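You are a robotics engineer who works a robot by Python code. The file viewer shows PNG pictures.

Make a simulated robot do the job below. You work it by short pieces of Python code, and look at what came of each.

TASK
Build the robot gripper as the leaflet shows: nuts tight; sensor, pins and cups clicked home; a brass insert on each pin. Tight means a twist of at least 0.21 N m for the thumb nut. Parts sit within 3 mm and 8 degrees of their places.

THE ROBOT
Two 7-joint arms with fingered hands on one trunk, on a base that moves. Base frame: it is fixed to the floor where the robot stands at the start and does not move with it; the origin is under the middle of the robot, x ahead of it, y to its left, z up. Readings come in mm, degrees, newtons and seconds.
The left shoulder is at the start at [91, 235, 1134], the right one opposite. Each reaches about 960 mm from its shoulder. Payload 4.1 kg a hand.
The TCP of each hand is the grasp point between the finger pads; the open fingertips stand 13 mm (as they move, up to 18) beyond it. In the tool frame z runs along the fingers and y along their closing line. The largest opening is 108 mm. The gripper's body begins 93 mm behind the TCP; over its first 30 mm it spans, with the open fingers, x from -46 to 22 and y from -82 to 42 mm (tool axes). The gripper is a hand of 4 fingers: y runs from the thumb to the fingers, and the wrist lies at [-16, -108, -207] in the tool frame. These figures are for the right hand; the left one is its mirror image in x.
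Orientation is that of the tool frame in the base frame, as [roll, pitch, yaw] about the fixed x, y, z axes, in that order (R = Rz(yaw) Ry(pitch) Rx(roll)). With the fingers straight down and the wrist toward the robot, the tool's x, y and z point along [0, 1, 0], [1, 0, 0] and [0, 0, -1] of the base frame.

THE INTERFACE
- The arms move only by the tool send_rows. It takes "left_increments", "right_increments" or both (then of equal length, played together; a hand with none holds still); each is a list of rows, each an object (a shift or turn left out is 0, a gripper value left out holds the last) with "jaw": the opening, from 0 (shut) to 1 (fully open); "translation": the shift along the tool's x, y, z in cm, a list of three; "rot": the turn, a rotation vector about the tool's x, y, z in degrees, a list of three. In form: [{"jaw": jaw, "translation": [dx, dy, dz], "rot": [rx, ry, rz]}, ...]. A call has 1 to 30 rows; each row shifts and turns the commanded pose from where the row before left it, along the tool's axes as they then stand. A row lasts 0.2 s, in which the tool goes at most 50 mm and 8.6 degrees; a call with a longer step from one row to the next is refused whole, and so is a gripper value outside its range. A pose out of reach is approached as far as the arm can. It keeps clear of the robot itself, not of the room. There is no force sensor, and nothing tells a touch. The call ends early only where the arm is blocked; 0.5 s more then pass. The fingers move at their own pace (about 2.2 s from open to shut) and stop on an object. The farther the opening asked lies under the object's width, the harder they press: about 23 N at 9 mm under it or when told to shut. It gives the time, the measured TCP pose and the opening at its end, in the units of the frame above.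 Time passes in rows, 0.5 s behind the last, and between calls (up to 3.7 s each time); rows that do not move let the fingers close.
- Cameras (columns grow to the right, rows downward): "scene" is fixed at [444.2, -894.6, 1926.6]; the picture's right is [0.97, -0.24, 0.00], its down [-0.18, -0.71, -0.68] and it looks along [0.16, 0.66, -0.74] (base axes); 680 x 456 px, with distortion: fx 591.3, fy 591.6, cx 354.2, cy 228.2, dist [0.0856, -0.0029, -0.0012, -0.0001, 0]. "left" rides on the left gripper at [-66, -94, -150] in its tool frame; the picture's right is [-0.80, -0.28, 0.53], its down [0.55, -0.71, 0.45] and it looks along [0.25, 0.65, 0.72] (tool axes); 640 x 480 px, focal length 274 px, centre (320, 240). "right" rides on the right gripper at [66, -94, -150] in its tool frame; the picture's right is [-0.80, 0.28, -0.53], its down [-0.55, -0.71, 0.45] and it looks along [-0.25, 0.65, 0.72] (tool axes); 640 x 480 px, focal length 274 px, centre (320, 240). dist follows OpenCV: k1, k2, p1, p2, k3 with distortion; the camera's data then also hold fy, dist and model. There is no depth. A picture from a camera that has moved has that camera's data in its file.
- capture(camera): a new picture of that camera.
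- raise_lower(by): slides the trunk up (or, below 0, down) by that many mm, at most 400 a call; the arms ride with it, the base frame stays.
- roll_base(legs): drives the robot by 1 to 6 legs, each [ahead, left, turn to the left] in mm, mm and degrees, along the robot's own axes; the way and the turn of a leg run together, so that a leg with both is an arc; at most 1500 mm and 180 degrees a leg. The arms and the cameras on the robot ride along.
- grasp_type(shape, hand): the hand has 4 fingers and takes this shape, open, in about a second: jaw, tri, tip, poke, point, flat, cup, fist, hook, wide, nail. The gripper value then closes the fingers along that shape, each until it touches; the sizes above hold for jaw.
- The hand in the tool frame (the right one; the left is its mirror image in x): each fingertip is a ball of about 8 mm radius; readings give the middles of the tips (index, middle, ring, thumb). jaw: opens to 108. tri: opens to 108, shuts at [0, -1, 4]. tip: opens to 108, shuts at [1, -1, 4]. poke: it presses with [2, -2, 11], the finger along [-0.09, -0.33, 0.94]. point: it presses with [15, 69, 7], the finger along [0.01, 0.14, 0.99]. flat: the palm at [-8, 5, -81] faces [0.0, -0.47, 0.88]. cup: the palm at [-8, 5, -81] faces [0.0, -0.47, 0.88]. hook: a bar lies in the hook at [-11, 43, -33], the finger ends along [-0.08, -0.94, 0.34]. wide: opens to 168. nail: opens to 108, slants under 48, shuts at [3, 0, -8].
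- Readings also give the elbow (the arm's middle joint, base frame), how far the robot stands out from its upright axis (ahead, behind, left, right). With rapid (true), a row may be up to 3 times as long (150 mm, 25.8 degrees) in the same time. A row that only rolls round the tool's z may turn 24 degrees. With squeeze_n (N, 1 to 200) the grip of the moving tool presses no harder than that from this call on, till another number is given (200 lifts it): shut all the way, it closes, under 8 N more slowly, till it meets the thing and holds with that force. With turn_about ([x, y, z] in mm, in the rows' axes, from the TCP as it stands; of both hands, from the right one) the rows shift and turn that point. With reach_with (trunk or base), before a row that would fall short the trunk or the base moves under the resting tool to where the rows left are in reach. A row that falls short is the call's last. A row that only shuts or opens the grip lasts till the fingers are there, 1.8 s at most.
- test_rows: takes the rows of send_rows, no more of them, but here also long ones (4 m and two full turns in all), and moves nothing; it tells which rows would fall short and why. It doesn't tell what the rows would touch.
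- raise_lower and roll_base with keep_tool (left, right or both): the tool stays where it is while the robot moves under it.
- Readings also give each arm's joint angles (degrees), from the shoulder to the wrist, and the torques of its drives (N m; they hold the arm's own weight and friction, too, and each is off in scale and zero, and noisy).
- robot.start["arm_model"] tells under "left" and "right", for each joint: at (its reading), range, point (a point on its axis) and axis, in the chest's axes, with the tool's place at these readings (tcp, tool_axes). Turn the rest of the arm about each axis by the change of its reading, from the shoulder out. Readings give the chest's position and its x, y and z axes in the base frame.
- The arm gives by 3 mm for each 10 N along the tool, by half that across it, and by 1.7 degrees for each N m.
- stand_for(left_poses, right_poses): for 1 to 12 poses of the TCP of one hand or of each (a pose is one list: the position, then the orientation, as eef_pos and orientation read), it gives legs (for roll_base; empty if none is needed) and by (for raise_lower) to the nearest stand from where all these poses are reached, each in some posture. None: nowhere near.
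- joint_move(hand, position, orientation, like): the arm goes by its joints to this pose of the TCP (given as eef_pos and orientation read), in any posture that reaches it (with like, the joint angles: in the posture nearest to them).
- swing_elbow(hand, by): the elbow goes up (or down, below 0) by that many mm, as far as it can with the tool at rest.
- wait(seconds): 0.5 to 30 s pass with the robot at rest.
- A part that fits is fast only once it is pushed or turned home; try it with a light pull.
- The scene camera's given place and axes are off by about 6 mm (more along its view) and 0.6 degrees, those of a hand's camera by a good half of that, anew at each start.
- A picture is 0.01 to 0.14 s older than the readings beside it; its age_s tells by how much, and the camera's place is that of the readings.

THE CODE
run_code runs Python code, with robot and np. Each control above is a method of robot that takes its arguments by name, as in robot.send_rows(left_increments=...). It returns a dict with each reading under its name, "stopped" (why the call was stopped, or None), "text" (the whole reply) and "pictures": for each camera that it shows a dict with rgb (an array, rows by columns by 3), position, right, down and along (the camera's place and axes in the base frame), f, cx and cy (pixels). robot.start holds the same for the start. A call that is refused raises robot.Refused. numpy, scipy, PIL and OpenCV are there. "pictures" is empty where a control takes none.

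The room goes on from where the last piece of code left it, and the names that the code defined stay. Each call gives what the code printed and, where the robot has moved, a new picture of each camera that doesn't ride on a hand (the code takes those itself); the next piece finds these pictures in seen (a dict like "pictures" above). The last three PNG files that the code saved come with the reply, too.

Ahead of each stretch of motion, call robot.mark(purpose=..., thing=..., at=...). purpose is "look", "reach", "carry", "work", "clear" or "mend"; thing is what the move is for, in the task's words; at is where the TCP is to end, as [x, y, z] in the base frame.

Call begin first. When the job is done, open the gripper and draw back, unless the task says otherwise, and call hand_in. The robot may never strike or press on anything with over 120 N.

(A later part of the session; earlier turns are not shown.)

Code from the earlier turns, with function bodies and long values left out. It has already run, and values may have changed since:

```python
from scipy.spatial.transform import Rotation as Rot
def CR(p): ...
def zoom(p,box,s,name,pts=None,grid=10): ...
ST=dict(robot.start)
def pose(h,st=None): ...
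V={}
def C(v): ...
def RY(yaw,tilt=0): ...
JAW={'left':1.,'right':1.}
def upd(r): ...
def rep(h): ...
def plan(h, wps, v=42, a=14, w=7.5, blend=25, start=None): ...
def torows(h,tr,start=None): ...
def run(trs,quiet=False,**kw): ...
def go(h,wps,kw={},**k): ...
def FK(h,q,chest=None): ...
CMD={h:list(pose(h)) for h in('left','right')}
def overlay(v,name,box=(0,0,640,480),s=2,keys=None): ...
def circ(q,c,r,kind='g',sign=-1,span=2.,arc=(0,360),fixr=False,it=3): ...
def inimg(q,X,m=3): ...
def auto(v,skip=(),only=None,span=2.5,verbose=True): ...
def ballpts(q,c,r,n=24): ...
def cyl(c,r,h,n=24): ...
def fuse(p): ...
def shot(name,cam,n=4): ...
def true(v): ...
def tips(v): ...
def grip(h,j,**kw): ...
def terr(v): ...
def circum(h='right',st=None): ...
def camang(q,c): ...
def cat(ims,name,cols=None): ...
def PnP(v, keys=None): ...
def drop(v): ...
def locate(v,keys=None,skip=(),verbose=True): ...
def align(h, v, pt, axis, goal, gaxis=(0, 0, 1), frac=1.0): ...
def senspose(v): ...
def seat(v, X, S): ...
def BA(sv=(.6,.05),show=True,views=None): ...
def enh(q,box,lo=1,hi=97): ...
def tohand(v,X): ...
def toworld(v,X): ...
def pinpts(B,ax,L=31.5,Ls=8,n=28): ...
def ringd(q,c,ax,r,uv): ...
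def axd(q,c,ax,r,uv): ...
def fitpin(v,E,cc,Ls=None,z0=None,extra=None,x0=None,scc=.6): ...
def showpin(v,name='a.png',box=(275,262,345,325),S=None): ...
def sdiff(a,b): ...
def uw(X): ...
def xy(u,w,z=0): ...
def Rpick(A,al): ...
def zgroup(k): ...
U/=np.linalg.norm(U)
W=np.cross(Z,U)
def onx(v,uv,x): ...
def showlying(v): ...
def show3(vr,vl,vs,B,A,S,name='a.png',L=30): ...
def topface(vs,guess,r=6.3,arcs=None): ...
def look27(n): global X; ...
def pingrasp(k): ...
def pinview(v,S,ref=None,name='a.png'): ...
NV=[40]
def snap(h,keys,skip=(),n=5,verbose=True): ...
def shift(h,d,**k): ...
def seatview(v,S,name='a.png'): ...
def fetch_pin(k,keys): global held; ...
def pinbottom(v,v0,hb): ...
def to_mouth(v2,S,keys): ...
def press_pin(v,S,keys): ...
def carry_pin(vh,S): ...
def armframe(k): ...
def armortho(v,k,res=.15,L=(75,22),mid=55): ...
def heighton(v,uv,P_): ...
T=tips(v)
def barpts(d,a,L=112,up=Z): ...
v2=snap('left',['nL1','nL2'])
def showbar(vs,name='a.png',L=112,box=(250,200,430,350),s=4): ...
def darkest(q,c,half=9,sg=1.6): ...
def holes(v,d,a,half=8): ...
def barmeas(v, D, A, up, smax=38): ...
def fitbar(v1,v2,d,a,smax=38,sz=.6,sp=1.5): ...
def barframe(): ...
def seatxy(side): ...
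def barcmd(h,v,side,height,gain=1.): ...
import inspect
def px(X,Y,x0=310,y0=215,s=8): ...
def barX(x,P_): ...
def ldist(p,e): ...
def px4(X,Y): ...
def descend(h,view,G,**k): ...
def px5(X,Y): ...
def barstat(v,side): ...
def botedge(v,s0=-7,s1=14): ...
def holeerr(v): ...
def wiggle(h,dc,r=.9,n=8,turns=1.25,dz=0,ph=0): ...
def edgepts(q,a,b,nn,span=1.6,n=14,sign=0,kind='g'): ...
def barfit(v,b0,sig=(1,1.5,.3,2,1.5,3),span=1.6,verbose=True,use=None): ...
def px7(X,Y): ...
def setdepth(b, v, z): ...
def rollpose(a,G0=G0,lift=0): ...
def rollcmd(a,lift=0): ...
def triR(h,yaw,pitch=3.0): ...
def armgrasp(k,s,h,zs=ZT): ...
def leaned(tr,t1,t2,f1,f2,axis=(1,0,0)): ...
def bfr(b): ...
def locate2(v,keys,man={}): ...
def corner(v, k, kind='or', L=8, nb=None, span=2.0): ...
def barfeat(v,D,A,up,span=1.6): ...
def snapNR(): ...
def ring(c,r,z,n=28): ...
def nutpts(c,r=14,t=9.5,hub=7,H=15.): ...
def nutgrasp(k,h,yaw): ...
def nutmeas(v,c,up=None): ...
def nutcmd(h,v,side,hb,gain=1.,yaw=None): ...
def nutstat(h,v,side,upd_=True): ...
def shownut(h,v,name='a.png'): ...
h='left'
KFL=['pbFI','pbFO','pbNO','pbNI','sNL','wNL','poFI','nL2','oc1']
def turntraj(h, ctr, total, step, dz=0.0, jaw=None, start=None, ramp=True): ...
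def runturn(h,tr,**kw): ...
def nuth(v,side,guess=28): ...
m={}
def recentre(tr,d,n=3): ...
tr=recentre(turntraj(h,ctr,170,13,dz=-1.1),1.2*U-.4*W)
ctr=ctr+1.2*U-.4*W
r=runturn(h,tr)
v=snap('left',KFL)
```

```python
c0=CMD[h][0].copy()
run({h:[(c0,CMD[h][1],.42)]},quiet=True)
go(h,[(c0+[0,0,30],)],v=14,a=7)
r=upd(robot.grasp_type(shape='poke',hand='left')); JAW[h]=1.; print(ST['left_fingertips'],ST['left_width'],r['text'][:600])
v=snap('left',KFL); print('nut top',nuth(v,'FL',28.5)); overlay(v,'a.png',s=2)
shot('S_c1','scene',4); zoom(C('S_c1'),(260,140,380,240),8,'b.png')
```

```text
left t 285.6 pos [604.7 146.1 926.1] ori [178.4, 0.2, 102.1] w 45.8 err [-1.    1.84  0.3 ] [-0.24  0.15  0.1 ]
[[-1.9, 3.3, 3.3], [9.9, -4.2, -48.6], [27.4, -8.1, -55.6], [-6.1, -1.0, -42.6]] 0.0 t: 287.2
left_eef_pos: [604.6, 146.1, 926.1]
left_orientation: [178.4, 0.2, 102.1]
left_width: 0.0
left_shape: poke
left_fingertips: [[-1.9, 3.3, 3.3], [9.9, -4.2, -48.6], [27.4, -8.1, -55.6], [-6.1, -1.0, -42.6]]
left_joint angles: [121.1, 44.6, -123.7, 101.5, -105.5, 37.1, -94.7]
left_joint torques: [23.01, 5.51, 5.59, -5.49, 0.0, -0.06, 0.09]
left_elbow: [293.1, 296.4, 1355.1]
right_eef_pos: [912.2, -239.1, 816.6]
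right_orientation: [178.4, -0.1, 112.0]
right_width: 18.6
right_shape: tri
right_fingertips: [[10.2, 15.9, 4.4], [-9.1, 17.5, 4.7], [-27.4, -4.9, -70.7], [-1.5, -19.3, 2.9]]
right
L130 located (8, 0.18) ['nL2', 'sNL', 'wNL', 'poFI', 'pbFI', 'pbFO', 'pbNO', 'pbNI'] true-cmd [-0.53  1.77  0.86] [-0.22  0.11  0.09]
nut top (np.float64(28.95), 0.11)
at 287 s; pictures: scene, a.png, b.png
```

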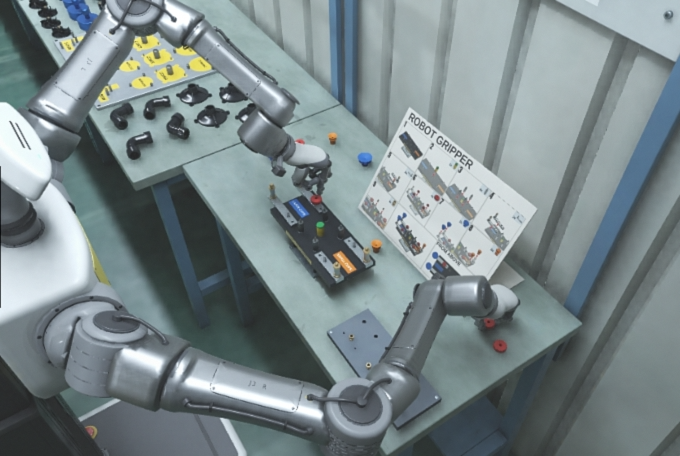

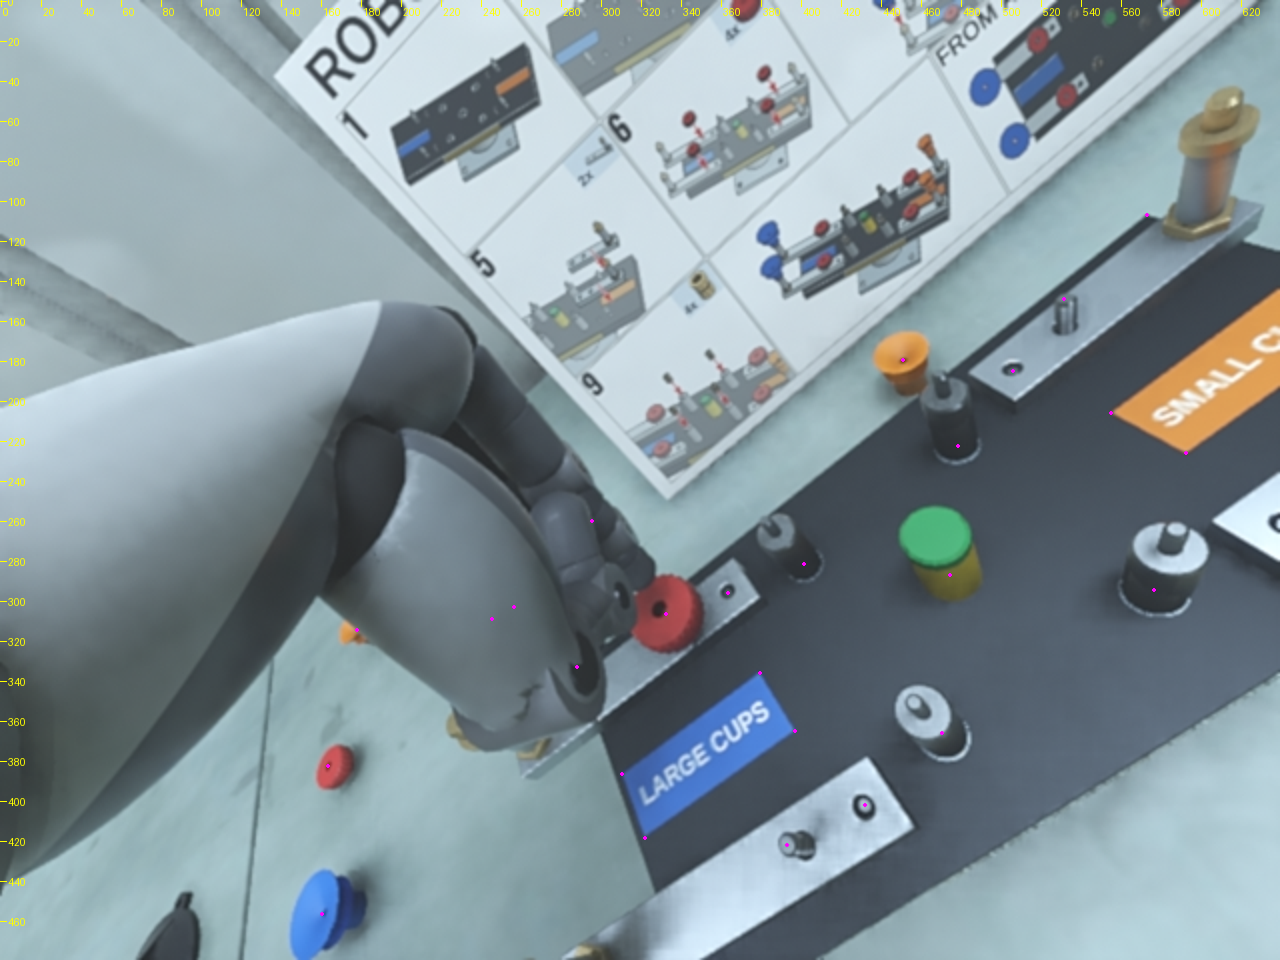

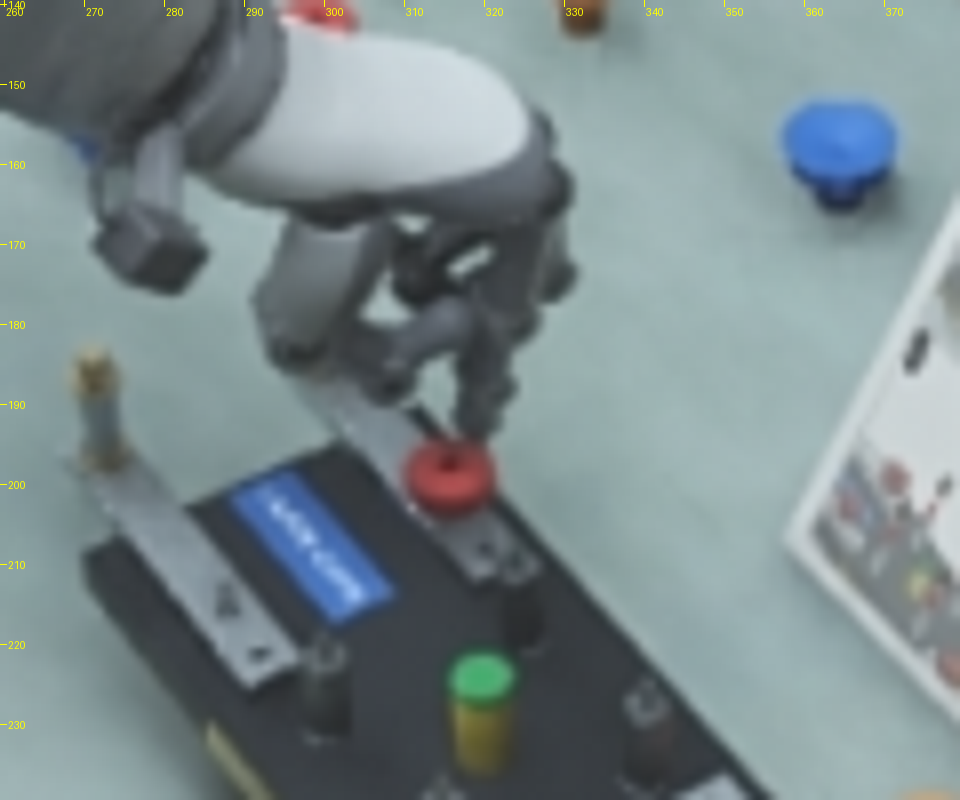

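```python
def orbit(h,view,side,turns,a0=180,r=19.0,n=12,zb=22.8,enter=True,leave=True,R=None):
    R=CMD[h][1] if R is None else R; ball=np.array(ST[h+'_fingertips'][0]); s_=seatxy(side)[1]+[0,0,zb]
    c=s_-R@ball-terr(view)-.5*R[:,1]*[1,1,0]
    P=lambda a,rr:c+rr*(np.cos(np.radians(a))*U+np.sin(np.radians(a))*W)
    tr=[]
    if enter: tr=plan(h,[(P(a0+25,26)+[0,0,16],R),(P(a0+20,25.5),R)],v=16,a=8,blend=8)
    N=int(round(turns*n)); tr+=[(P(a0,r+.8),R,JAW[h])]
    tr+=[(P(a0-360*i/n,r+.35),R,JAW[h]) for i in range(1,N+1)]
    if leave: tr+=[(P(a0-360*N/n-12,25),R,JAW[h])]
    return tr
robot.mark(purpose='work',thing='spin the far-left thumb nut down with a fingertip',at=[float(x) for x in seatxy('FL')[1]+[0,0,26]])
tr=orbit(h,v,'FL',2); print(len(tr)); r=run({h:tr}); print(r['stopped'],ST['left_fingertips'])
v=snap('left',KFL); print('nut top',nuth(v,'FL',27)); zoom(C(v),(260,220,400,340),7,'a.png')
```

```text
31
left t 294.6 pos [595.6 175.6 896.2] ori [178.4, 0.2, 102.1] w 0.0 err [-0.39  1.79  0.98] [-0.24  0.15  0.1 ]
None [[-1.7, 1.2, 4.1], [10.0, -3.8, -51.4], [27.1, -8.5, -60.0], [-6.1, -3.2, -45.3]]
L131 located (7, 0.12) ['nL2', 'sNL', 'wNL', 'pbFI', 'pbFO', 'pbNO', 'pbNI'] true-cmd [0.4  1.99 0.84] [-0.24  0.21  0.06]
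nut top (np.float64(27.76), 0.02)
at 295 s; pictures: scene, a.png
```

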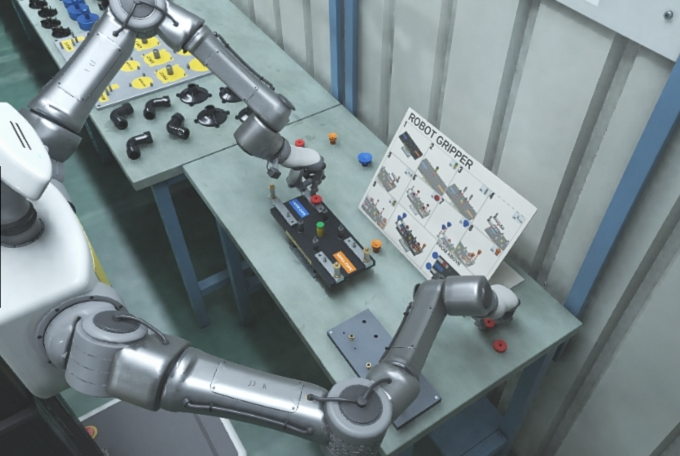

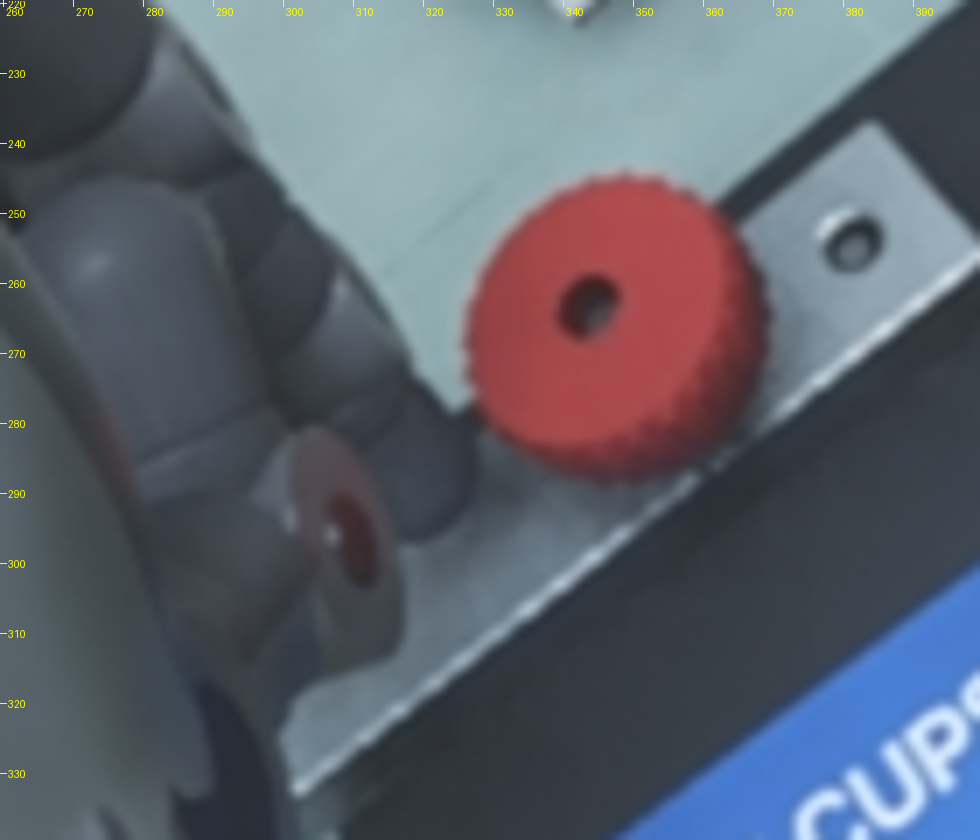

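```python
def nuth2(v,side,guess=28):
    # height from the far rim of the top face
    q=C(v); s_=seatxy(side)[1]; z=guess; dv=s_-q['position']; a=np.degrees(np.arctan2(dv[1],dv[0]))
    for it in range(3):
        f=circ(q,s_+[0,0,z],13.75,'red',-1,span=2.2,arc=(a-75,a+75),fixr=True)
        X=f[0]; r=X-q['position']; r/=np.linalg.norm(r); k=((s_-X)[:2]@r[:2])/(r[:2]@r[:2]); Y=X+k*r; z=Y[2]-s_[2]
    return round(z,2),round(float(np.linalg.norm((Y-s_)[:2])),2),round(f[2],2)
print(nuth2('L130','FL'),nuth2('L131','FL'))
tr=orbit(h,v,'FL',2,a0=160,r=18.6,enter=False); r=run({h:tr}); print(r['stopped'],ST['left_fingertips'])
v=snap('left',KFL); print('nut top',nuth(v,'FL',27),nuth2(v,'FL',26)); zoom(C(v),(260,220,400,340),7,'a.png')
```

```text
(np.float64(24.96), 1.14, 0.38) (np.float64(26.81), 0.1, 0.05)
left t 300.3 pos [605.7 176.8 895. ] ori [178.4, 0.3, 102.1] w 0.0 err [-0.1   3.28 -1.1 ] [-0.34  0.13  0.1 ]
None [[-2.3, -0.3, 2.9], [10.0, -3.8, -51.4], [27.1, -8.5, -60.0], [-6.1, -3.2, -45.3]]
L132 located (7, 0.18) ['nL2', 'sNL', 'wNL', 'pbFI', 'pbFO', 'pbNO', 'pbNI'] true-cmd [ 0.47  3.17 -0.38] [-0.19  0.26  0.06]
nut top (np.float64(26.96), 0.1) (np.float64(26.07), 0.12, 0.05)
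at 300 s; pictures: scene, a.png
```

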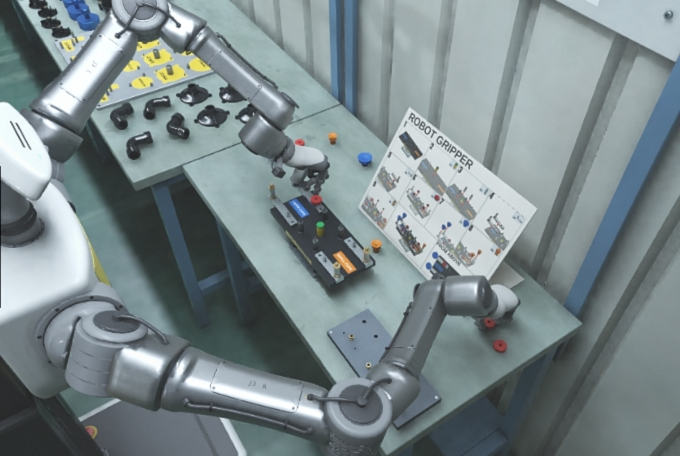

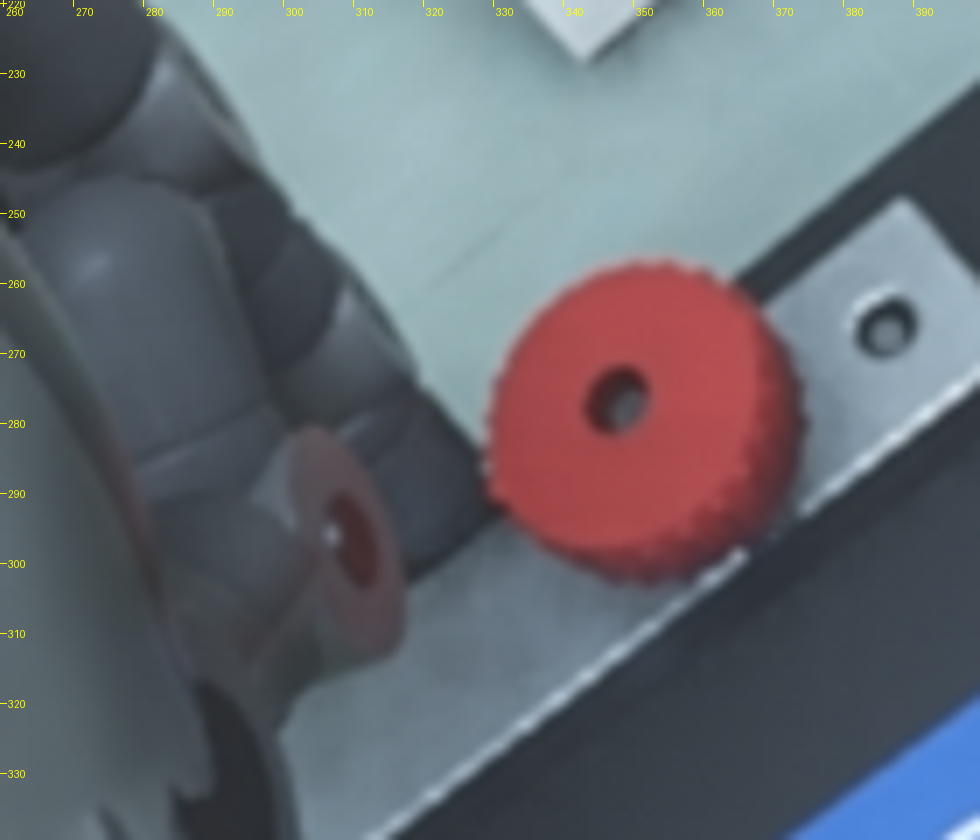

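```python
def orbit(h,view,side,turns,a0=180,r=16.0,n=12,zb=22.8,enter=True,leave=True,R=None,ball=None):
    R=CMD[h][1] if R is None else R; ball=np.array([-2. if h=='left' else 2.,1.5,3.4]) if ball is None else ball; s_=seatxy(side)[1]+[0,0,zb]
    c=s_-R@ball-terr(view)-.5*R[:,1]*[1,1,0]
    P=lambda a,rr:c+rr*(np.cos(np.radians(a))*U+np.sin(np.radians(a))*W)
    tr=[]
    if enter: tr=plan(h,[(P(a0+25,26)+[0,0,16],R),(P(a0+20,25.5),R)],v=16,a=8,blend=8)
    N=int(round(turns*n)); tr+=[(P(a0,r+2),R,JAW[h])]
    tr+=[(P(a0-360*i/n,r+.35),R,JAW[h]) for i in range(1,N+1)]
    if leave: tr+=[(P(a0-360*N/n-12,24),R,JAW[h])]
    return tr
tr=orbit(h,v,'FL',13/12*1,a0=140,r=16,enter=False); tr=orbit(h,v,'FL',1,a0=142,r=16,enter=False); r=run({h:tr}); print(r['stopped'],ST['left_fingertips'])
v=snap('left',KFL); print('nut top',nuth(v,'FL',26),nuth2(v,'FL',25)); zoom(C(v),(260,220,400,340),7,'a.png')
```

```text
left t 303.6 pos [612.8 170.5 897.9] ori [178.4, 0.1, 101.9] w 0.0 err [0.6  1.58 1.29] [-0.14  0.17 -0.1 ]
None [[-1.1, 6.1, 4.8], [10.0, -3.8, -51.4], [27.1, -8.5, -60.0], [-6.1, -3.2, -45.3]]
L133 located (7, 0.16) ['nL2', 'sNL', 'wNL', 'pbFI', 'pbFO', 'pbNO', 'pbNI'] true-cmd [0.84 1.48 0.04] [-0.17  0.17 -0.12]
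nut top (np.float64(26.26), 0.09) (np.float64(25.45), 0.02, 0.05)
at 304 s; pictures: scene, a.png
```

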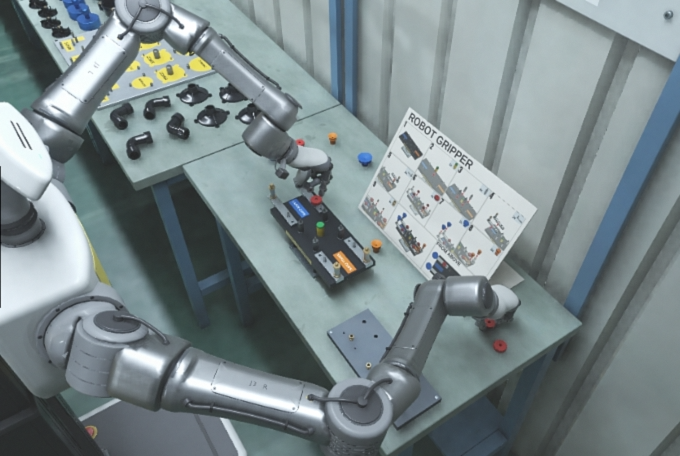

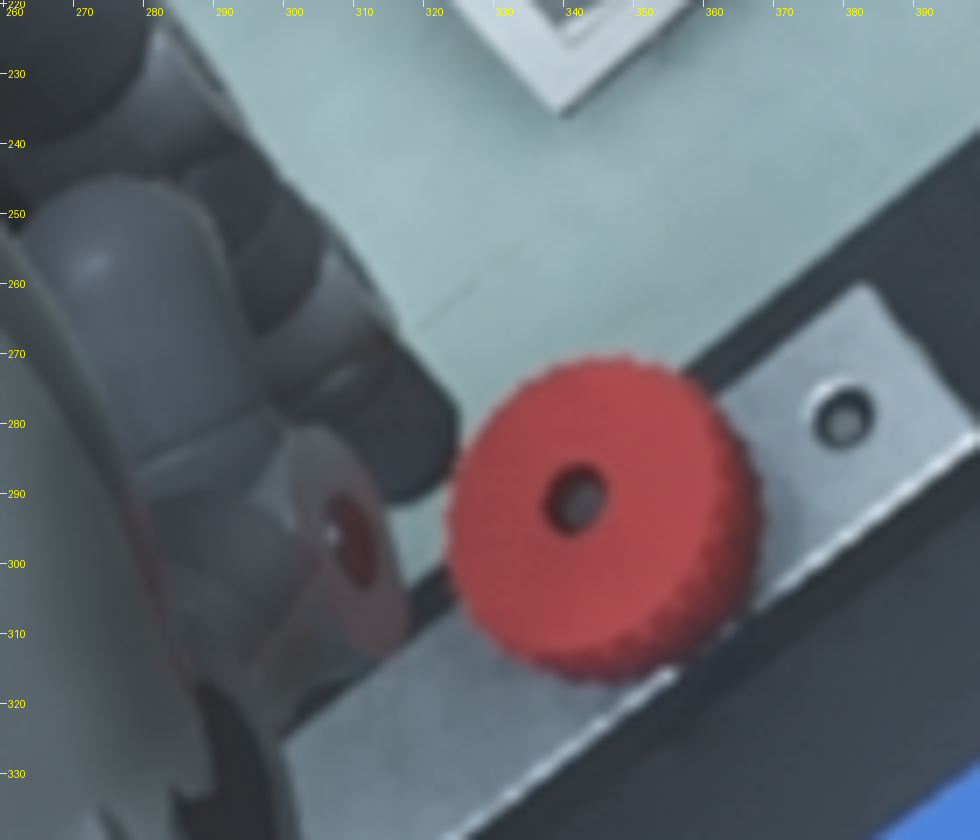

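```python
def orbit(h,view,side,turns,a0=180,rx=16.5,ry=14.3,n=12,zb=22.8,enter=True,leave=True,R=None):
    R=CMD[h][1] if R is None else R; ball=np.array([-1.7 if h=='left' else 1.7,2.9,3.7]); s_=seatxy(side)[1]+[0,0,zb]
    c=s_-R@ball-terr(view)-.5*R[:,1]*[1,1,0]; ex=R[:,0]*[1,1,0]; ey=R[:,1]*[1,1,0]
    def P(a,dr):
        d=np.cos(np.radians(a))*U+np.sin(np.radians(a))*W; return c+(d@ex)*ex*(rx+dr)+(d@ey)*ey*(ry+dr)
    tr=[]
    if enter: tr=plan(h,[(P(a0+25,11)+[0,0,16],R),(P(a0+20,10.5),R)],v=16,a=8,blend=8)
    N=int(round(turns*n)); tr+=[(P(a0,3),R,JAW[h])]
    tr+=[(P(a0-360*i/n,.35),R,JAW[h]) for i in range(1,N+1)]
    if leave: tr+=[(P(a0-360*N/n-12,8),R,JAW[h])]
    return tr
tr=orbit(h,v,'FL',23/12,a0=120,enter=False); r=run({h:tr}); print(r['stopped'],ST['left_fingertips'])
v=snap('left',KFL); print('nut top',nuth(v,'FL',25.5),nuth2(v,'FL',24.5)); zoom(C(v),(260,220,400,340),7,'a.png')
```

```text
STOPPED stopped in row 18 (left hand): the arm was blocked; the commanded pose is now the measured one 
 t: 307.5
left_eef_pos: [601.9, 169.1, 898.2]
left_orientation: [178.0, -1.7, 102.7]
left_width: 0.0
left_shape: poke
left_fingertips: [[-2.9, 0.0, 1.8], [10.0, -3.8, -51.4], [27.1, -8.5, -60.0], [-6.1, -3.2, -45.3]]
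left_joint angles: [118.2, 44.6, -124.5, 101.7, -111.5, 37.7, -91.4]
left_joint torques: [23.65, -1.88, 15.82, -2.04, 1.23, -4.86, 1.07]
left_elbow: [299.7, 305.0, 1337.6]
right_eef_pos: [912.1, -239.7, 816.7]
right_orientation: [178.4, -0.1, 111.9]
right_width: 19.6
right_shape: tri
right_fingertips: [[9.9, 14.9, 3.5], [-10.5, 16.6, 4.4], [-27.4, -4.9, -70.7], [-1.5, -19.3, 2.9]]

left t 307.5 pos [601.9 169.1 898.2] ori [178.0, -1.7, 102.7] w 0.0 err [-4.58 -2.59  1.75] [1.7  0.17 0.7 ]
stopped in row 18 (left hand): the arm was blocked; the commanded pose is now the measured one [[-2.9, 0.0, 1.8], [10.0, -3.8, -51.4], [27.1, -8.5, -60.0], [-6.1, -3.2, -45.3]]
L134 located (7, 0.17) ['nL2', 'sNL', 'wNL', 'pbFI', 'pbFO', 'pbNO', 'pbNI'] true-cmd [-4.23 -2.08  2.38] [1.6  0.17 0.59]
nut top (np.float64(25.56), 0.09) (np.float64(24.65), 0.23, 0.1)
at 308 s; pictures: scene, a.png
```

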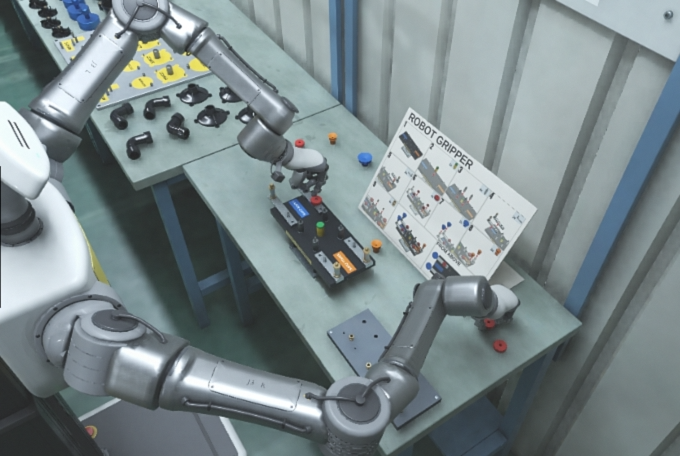

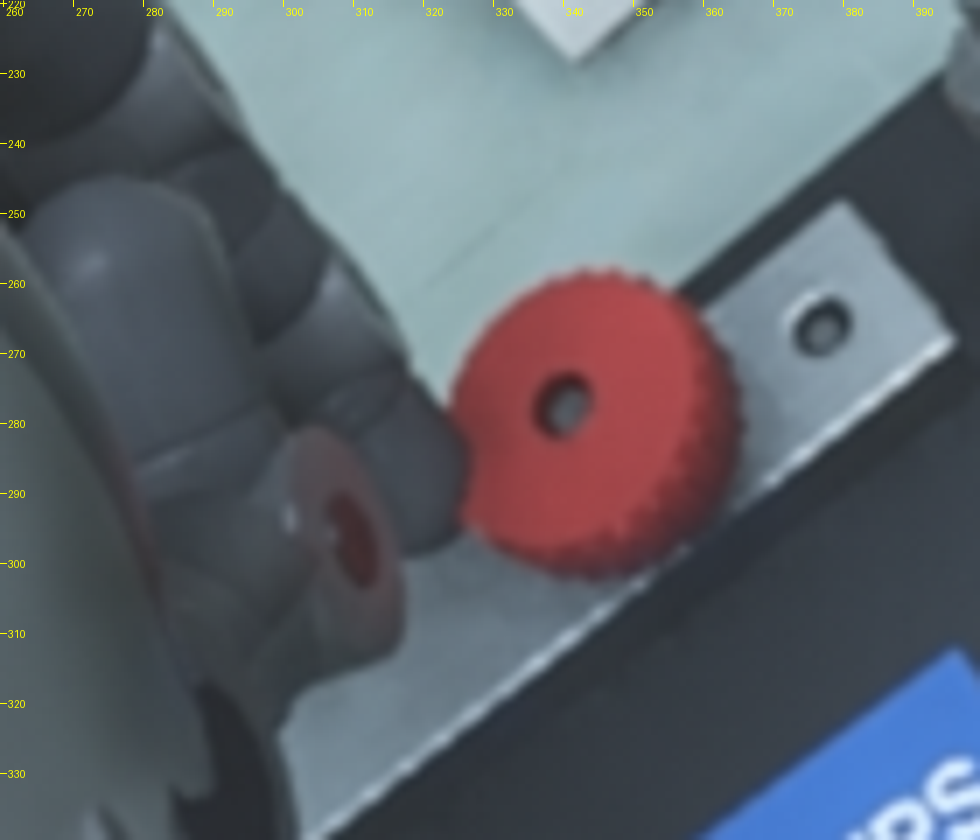

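```python
def wrench(h,tau,tau0):
    qn=np.array(ST[h+'_joint angles']); t_,Rm_,ax,pt=FK(h,qn); J=np.r_[np.cross(ax,t_-pt).T/1000,ax.T]
    d=np.array(tau)-np.array(tau0); F=np.linalg.lstsq(J[:3].T,d,rcond=None)[0]; return F,d-J[:3].T@F
F,res=wrench('left',ST['left_joint torques'],V['L133']['st']['left_joint torques']); print('force by hand (u,w,z)',F@U,F@W,F[2],res.round(1))
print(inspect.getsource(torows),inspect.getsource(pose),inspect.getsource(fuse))
t_,Rt=true(v); print(t_,V[v]['tcp'],pose(h)[0])
print([uw(t) for t in tips(v)][0])
```

```text
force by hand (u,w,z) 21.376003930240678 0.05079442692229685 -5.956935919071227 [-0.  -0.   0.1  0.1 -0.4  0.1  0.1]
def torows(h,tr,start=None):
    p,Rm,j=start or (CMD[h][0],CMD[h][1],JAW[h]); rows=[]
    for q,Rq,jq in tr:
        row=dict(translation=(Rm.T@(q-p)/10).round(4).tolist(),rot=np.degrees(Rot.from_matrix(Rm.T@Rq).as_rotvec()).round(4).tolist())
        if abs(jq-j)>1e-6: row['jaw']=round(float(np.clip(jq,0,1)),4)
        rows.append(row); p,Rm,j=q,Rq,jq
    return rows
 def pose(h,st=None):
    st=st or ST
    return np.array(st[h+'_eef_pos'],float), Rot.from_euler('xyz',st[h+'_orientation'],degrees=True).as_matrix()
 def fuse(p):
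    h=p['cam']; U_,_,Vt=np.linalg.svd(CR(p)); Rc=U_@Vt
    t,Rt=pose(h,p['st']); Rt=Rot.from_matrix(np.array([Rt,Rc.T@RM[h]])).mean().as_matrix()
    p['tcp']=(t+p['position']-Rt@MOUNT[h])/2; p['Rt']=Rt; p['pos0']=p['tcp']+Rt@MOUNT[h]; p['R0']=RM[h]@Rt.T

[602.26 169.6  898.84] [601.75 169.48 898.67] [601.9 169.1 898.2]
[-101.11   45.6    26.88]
at 308 s; pictures: none, as the robot has not moved
```

```python
t_,Rt=true(v); CMD[h]=[V[v]['tcp'].copy(),V[v]['Rt'].copy()]
robot.mark(purpose='reach',thing='far-left thumb nut, to tighten it',at=[float(x) for x in seatxy('FL')[1]+[0,0,25]])
c0=CMD[h][0].copy(); s_=seatxy('FL')[1]; Rn=RY(165,-1.8)
go(h,[(c0-8*U+2.5*W+[0,0,4],),(c0-6*U+[0,0,35],RY(115,-1.8)),(s_+[0,0,80],Rn)],v=22,a=8,w=8.4,blend=6)
print(ST['left_joint torques'])
r=upd(robot.grasp_type(shape='tri',hand='left')); JAW[h]=1.
v=snap('left',KFL+['pcFL','sNR','wNR','poNI','poFO','poNO']); overlay(v,'a.png',s=2); print(ST['left_joint angles'],[(k[:5],ST[k]) for k in ST if 'allow' in k])
```

```text
left t 310.2 pos [603.8 145.6 948.8] ori [178.9, -0.4, 165.2] w 0.0 err [ 0.63 -4.17 -1.28] [-0.57  0.57  0.2 ]
[24.18, 9.46, 4.65, -6.07, -0.03, 0.31, 0.05]
L135 located (4, 0.15) ['wNL', 'pbFI', 'pbFO', 'pcFL'] true-cmd [ 1.19 -3.41 -1.6 ] [-0.53  0.38  0.21]
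[122.7, 29.6, -122.8, 85.2, -81.0, 74.6, -56.7] [('right', [100.0, -60.0]), ('left ', [100.0, -260.0])]
at 311 s; pictures: scene, a.png
```

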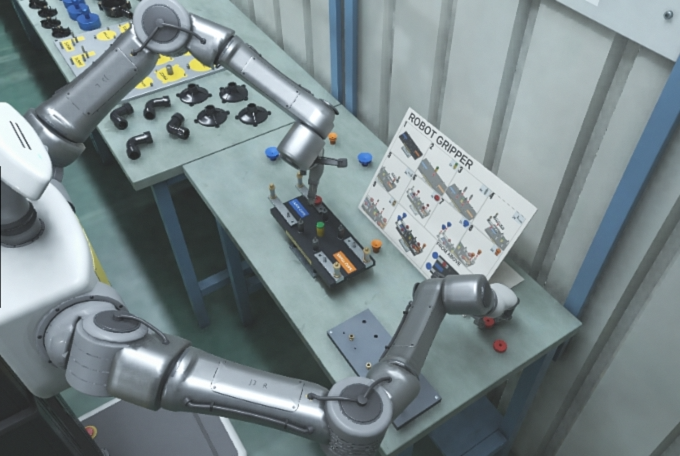

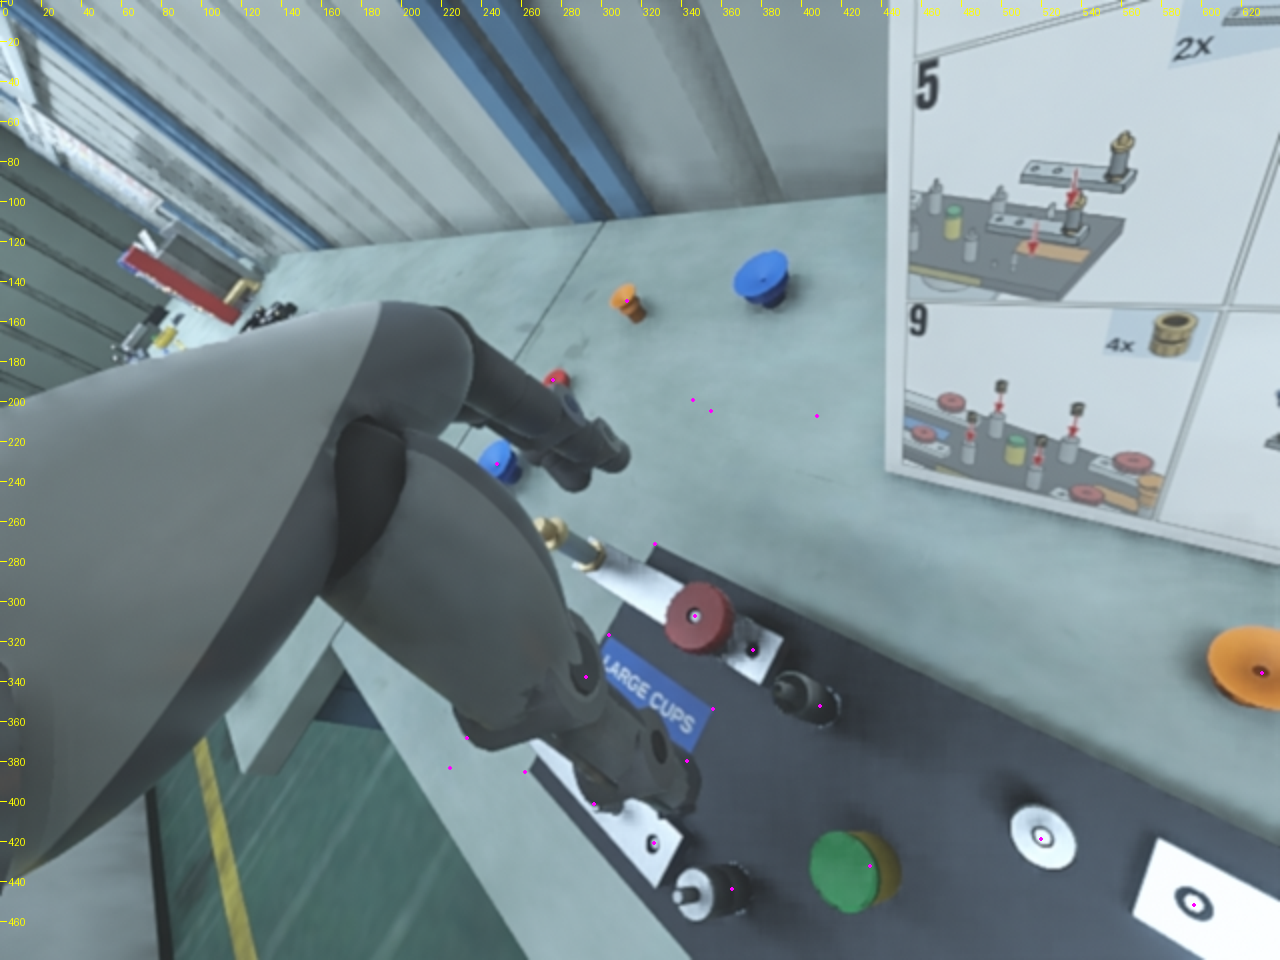

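```python
def resync(h,v):
    t_,Rt=true(v); e,er=(np.array([-.3,2.2,.7]),[-.2,.1,0]) if h=='left' else (np.array([.8,-1.1,-.5]),[-.1,.1,-.05])
    CMD[h]=[t_-e,Rot.from_rotvec(-np.radians(er)).as_matrix()@Rt]; V[v]['cmd']=[CMD[h][0].copy(),CMD[h][1].copy()]
resync(h,v)
NC={'left':np.array([1.2,-1.5,.3]),'right':np.array([-1.2,0.,.1])}
NTOP=25.5
def nutgrip_pose(h,side,yaw,top=NTOP):
    Rn=RY(yaw,-1.8); return seatxy(side)[1]+[0,0,top]-Rn@NC[h],Rn
G,Rn=nutgrip_pose(h,'FL',165); c=G-terr(v); c0=CMD[h][0]
tr=plan(h,[(np.r_[c[:2],c0[2]-10],Rn,.4),(c,Rn,.4)],v=9,a=3,blend=4); tr=[(p_,R_,.4) for p_,R_,_ in tr]
run({h:tr})
KY=['pbFI','pbFO','pbNI','wNL','sNL','pcFL','oc1','nL2','sFL','wFR','oc2']
v=snap('left',KY); print(tohand(v,seatxy('FL')[1]+[0,0,NTOP]),ST['left_joint torques'],ST['left_fingertips']); zoom(C(v),(240,200,420,360),6,'a.png')
```

```text
left t 313.5 pos [605.1 148.9 897.2] ori [178.5, 0.0, 164.7] w 42.6 err [0.09 0.2  1.97] [-0.29  0.08 -0.3 ]
L136 located (3, 0.2) ['sNL', 'sFL', 'pbNI'] true-cmd [-0.42  1.19  1.43] [-0.25 -0.06 -0.36]
[ 1.35 -0.52  1.06] [24.66, 9.36, 4.37, -5.52, 0.05, 0.38, 0.1] [[-10.2, 29.9, 4.9], [8.5, 29.2, 4.3], [27.1, -8.5, -60.0], [2.3, -27.9, 2.2]]
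at 314 s; pictures: scene, a.png
```

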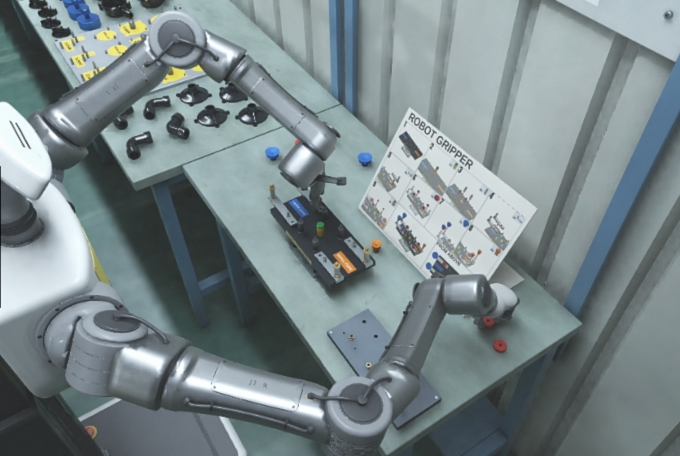

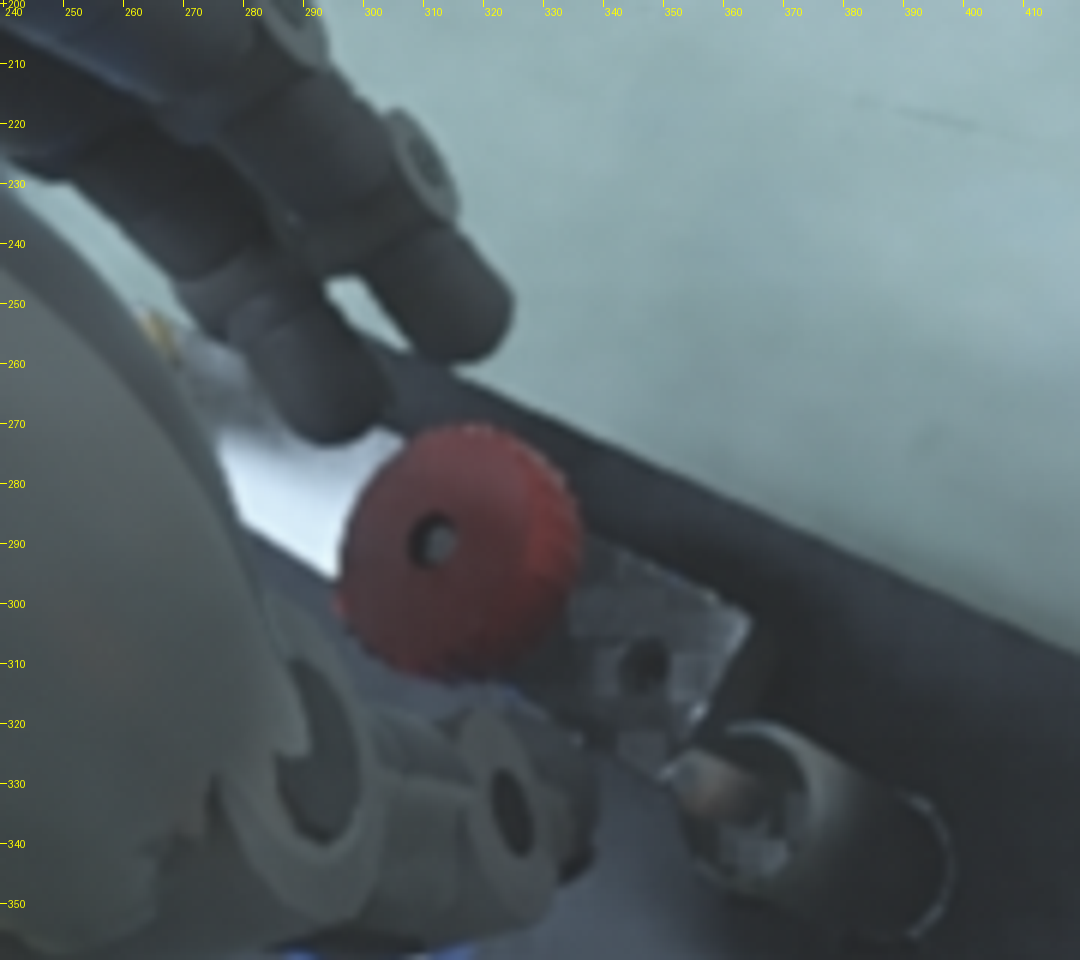

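```python
def taus(h,n=6): return np.array([robot.capture(camera=h)[h+'_joint torques'] for _ in range(n)])
def wrench6(h,d):
    qn=np.array(ST[h+'_joint angles']); t_,Rm_,ax,pt=FK(h,qn); J=np.r_[np.cross(ax,t_-pt).T/1000,ax.T]
    sg=np.array([.4,.4,.3,.25,.08,.08,.06]); pr=np.array([30,30,30,.25,.25,2.])
    A=np.r_[J.T/sg[:,None],np.diag(1/pr)]; x=np.linalg.lstsq(A,np.r_[d/sg,np.zeros(6)],rcond=None)[0]; sd=np.sqrt(np.diag(np.linalg.inv(A.T@A)))
    return 'F(u,w,z) %s  clockwise twist %.2f +- %.2f'%(np.round([x[:3]@U,x[:3]@W,x[2]],1),-x[5],sd[5])
T=taus(h); print(T.mean(0),T.std(0)); tau0=T.mean(0)
robot.mark(purpose='work',thing='tighten the far-left thumb nut',at=[float(x) for x in G])
grip(h,0.,squeeze_n=20); rep(h); print(wrench6(h,taus(h).mean(0)-tau0))
ctr=CMD[h][0]+CMD[h][1]@[1.35,-.5,0]
r=run({h:turntraj(h,ctr,15,4)}); print(r['stopped'],ST['left_fingertips'],wrench6(h,taus(h).mean(0)-tau0))
v2='L%d'%NV[0]; NV[0]+=1; shot(v2,h,4); zoom(C(v2),(270,240,370,340),8,'a.png')
```

```text
Traceback (most recent call last):
  File "code184", line 7, in <module>
    T=taus(h); print(T.mean(0),T.std(0)); tau0=T.mean(0)
  File "code184", line 1, in taus
    def taus(h,n=6): return np.array([robot.capture(camera=h)[h+'_joint torques'] for _ in range(n)])
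                                      ~~~~~~~~~~~~~~~~~~~~~~~^^^^^^^^^^^^^^^^^^^^
KeyError: 'left_joint torques'
at 314 s; pictures: none, as the robot has not moved
```

```python
tq=lambda h:np.array(ST[h+'_joint torques'])
tau0=tq(h)
robot.mark(purpose='work',thing='tighten the far-left thumb nut',at=[float(x) for x in G])
grip(h,0.,squeeze_n=20); rep(h); print(wrench6(h,tq(h)-tau0))
ctr=CMD[h][0]+CMD[h][1]@[1.35,-.5,0]
r=run({h:turntraj(h,ctr,15,4)}); print(r['stopped'],ST['left_fingertips'],tq(h),wrench6(h,tq(h)-tau0))
v2='L%d'%NV[0]; NV[0]+=1; shot(v2,h,4); zoom(C(v2),(270,240,370,340),8,'a.png')
```

```text
grip 18.9 [[-10.4, 15.6, 5.0], [10.1, 17.3, 3.9], [26.6, -8.3, -65.5], [1.2, -19.1, 3.3]]
left t 315.2 pos [604.3 149.7 896.9] ori [178.4, 0.0, 164.5] w 18.9 err [-0.71  1.    1.67] [-0.19  0.05 -0.5 ]
F(u,w,z) [-0.7 -4.3  0.6]  clockwise twist 0.23 +- 0.11
left t 316.9 pos [603.5 150.2 897.8] ori [178.4, 0.5, 150.0] w 17.3 err [-1.5   1.87  2.57] [-0.42 -0.33 -0.  ]
None [[-10.4, 15.6, 5.0], [11.1, 15.9, 3.8], [27.2, -3.9, -70.7], [-0.1, -17.6, 1.6]] [23.16  8.5   4.49 -5.22  0.13  0.24 -0.1 ] F(u,w,z) [ 0.8  0.5 -2.3]  clockwise twist 0.05 +- 0.11
at 317 s; pictures: scene, a.png
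```

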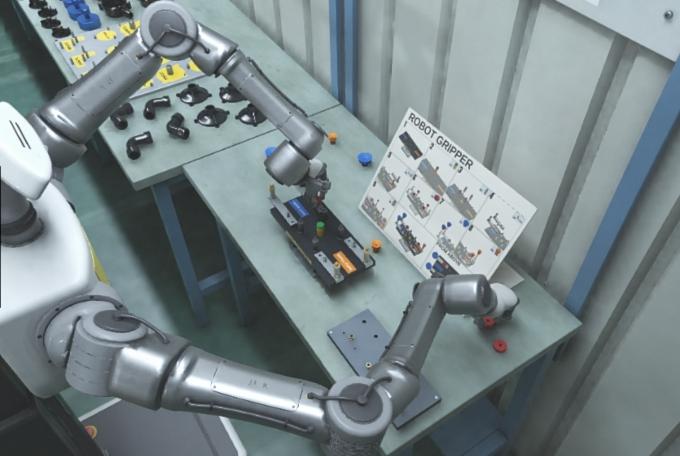

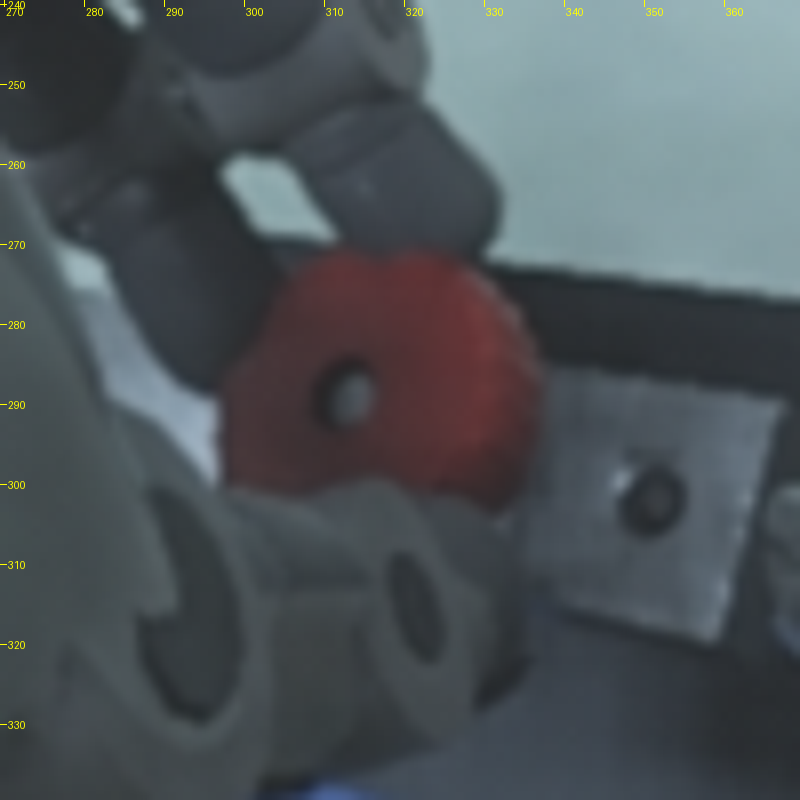

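```python
r=run({h:turntraj(h,ctr,25,5,dz=-.8)}); print(r['stopped'],ST['left_fingertips'],tq(h),wrench6(h,tq(h)-tau0))
v2=snap('left',KFL); print(nuth(v2,'FL',25.5)); zoom(C(v2),(270,240,370,340),8,'a.png')
```

```text
left t 318.8 pos [602.9 150.7 896.9] ori [178.4, 0.1, 125.1] w 16.9 err [-1.86  2.95  2.47] [-0.2   0.11  0.1 ]
None [[-10.4, 15.6, 5.0], [10.6, 14.5, 4.0], [27.2, -3.9, -70.7], [0.9, -19.0, 3.2]] [23.35  6.26  6.5  -4.68 -0.31 -1.01  0.13] F(u,w,z) [ 5.7  1.4 -5.7]  clockwise twist 0.28 +- 0.11
L138 located (5, 0.13) ['wNL', 'pbFI', 'pbFO', 'pbNO', 'pbNI'] true-cmd [-0.72  2.23  2.2 ] [-0.19  0.03  0.09]
(np.float64(25.54), 0.05)
at 319 s; pictures: scene, a.png
```

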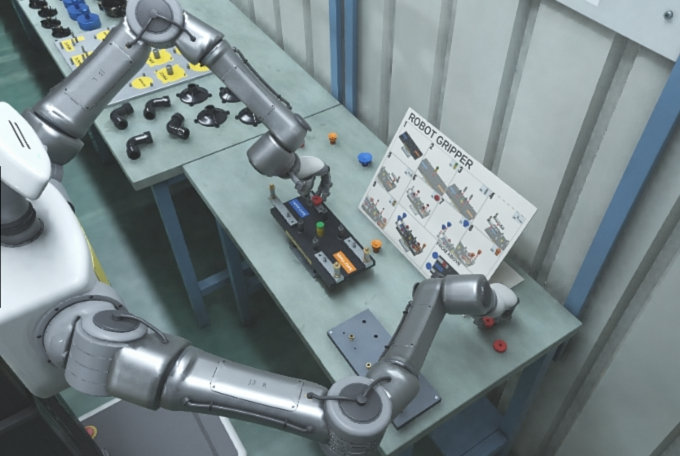

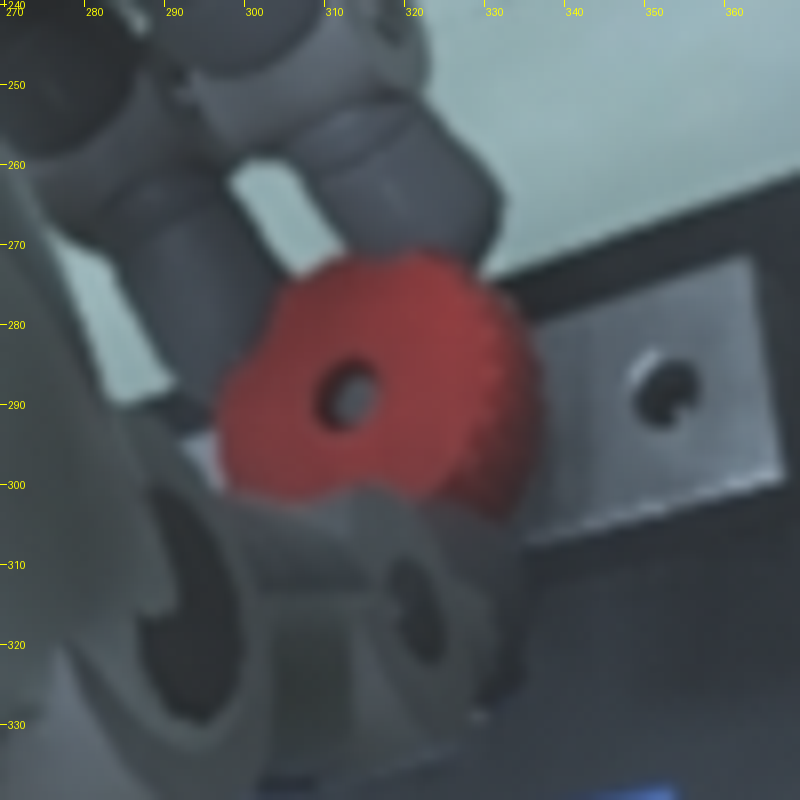

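```python
print([(k[:5],ST[k]) for k in ST if 'allow' in k])
r=run({h:turntraj(h,ctr,35,6)}); print(r['stopped'],ST['left_fingertips'],tq(h),ST['left_joint angles'])
print(wrench6(h,tq(h)-np.array(V['L130']['st']['left_joint torques'])))
v3=snap('left',KFL); print(nuth(v3,'FL',25.5)); cat([zoom(C(x),(285,255,350,320),9,None) for x in(v2,v3)],'a.png'); print([(k[:5],ST[k]) for k in ST if 'allow' in k])
```

```text
[('right', [100.0, -60.0]), ('left ', [40.0, -360.0])]
left t 320.9 pos [603.3 151.  896.6] ori [177.9, 0.4, 90.5] w 18.7 err [-0.78  3.78  2.17] [-0.4 -0.3  0.5]
None [[-9.3, 15.2, 5.1], [10.0, 15.9, 3.8], [27.2, -3.9, -70.7], [0.4, -19.9, 4.0]] [23.98  4.    7.07 -3.9  -0.07 -1.32 -0.1 ] [117.2, 45.5, -124.8, 100.9, -109.8, 27.6, -102.7]
F(u,w,z) [ 2.3 -1.9  0.3]  clockwise twist 0.63 +- 0.11
L139 located (8, 0.14) ['nL2', 'sNL', 'wNL', 'poFI', 'pbFI', 'pbFO', 'pbNO', 'pbNI'] true-cmd [0.45 2.52 1.9 ] [-0.52 -0.3   0.5 ]
(np.float64(25.55), 0.07)
[('right', [100.0, -60.0]), ('left ', [10.0, -340.0])]
at 321 s; pictures: scene, a.png
```

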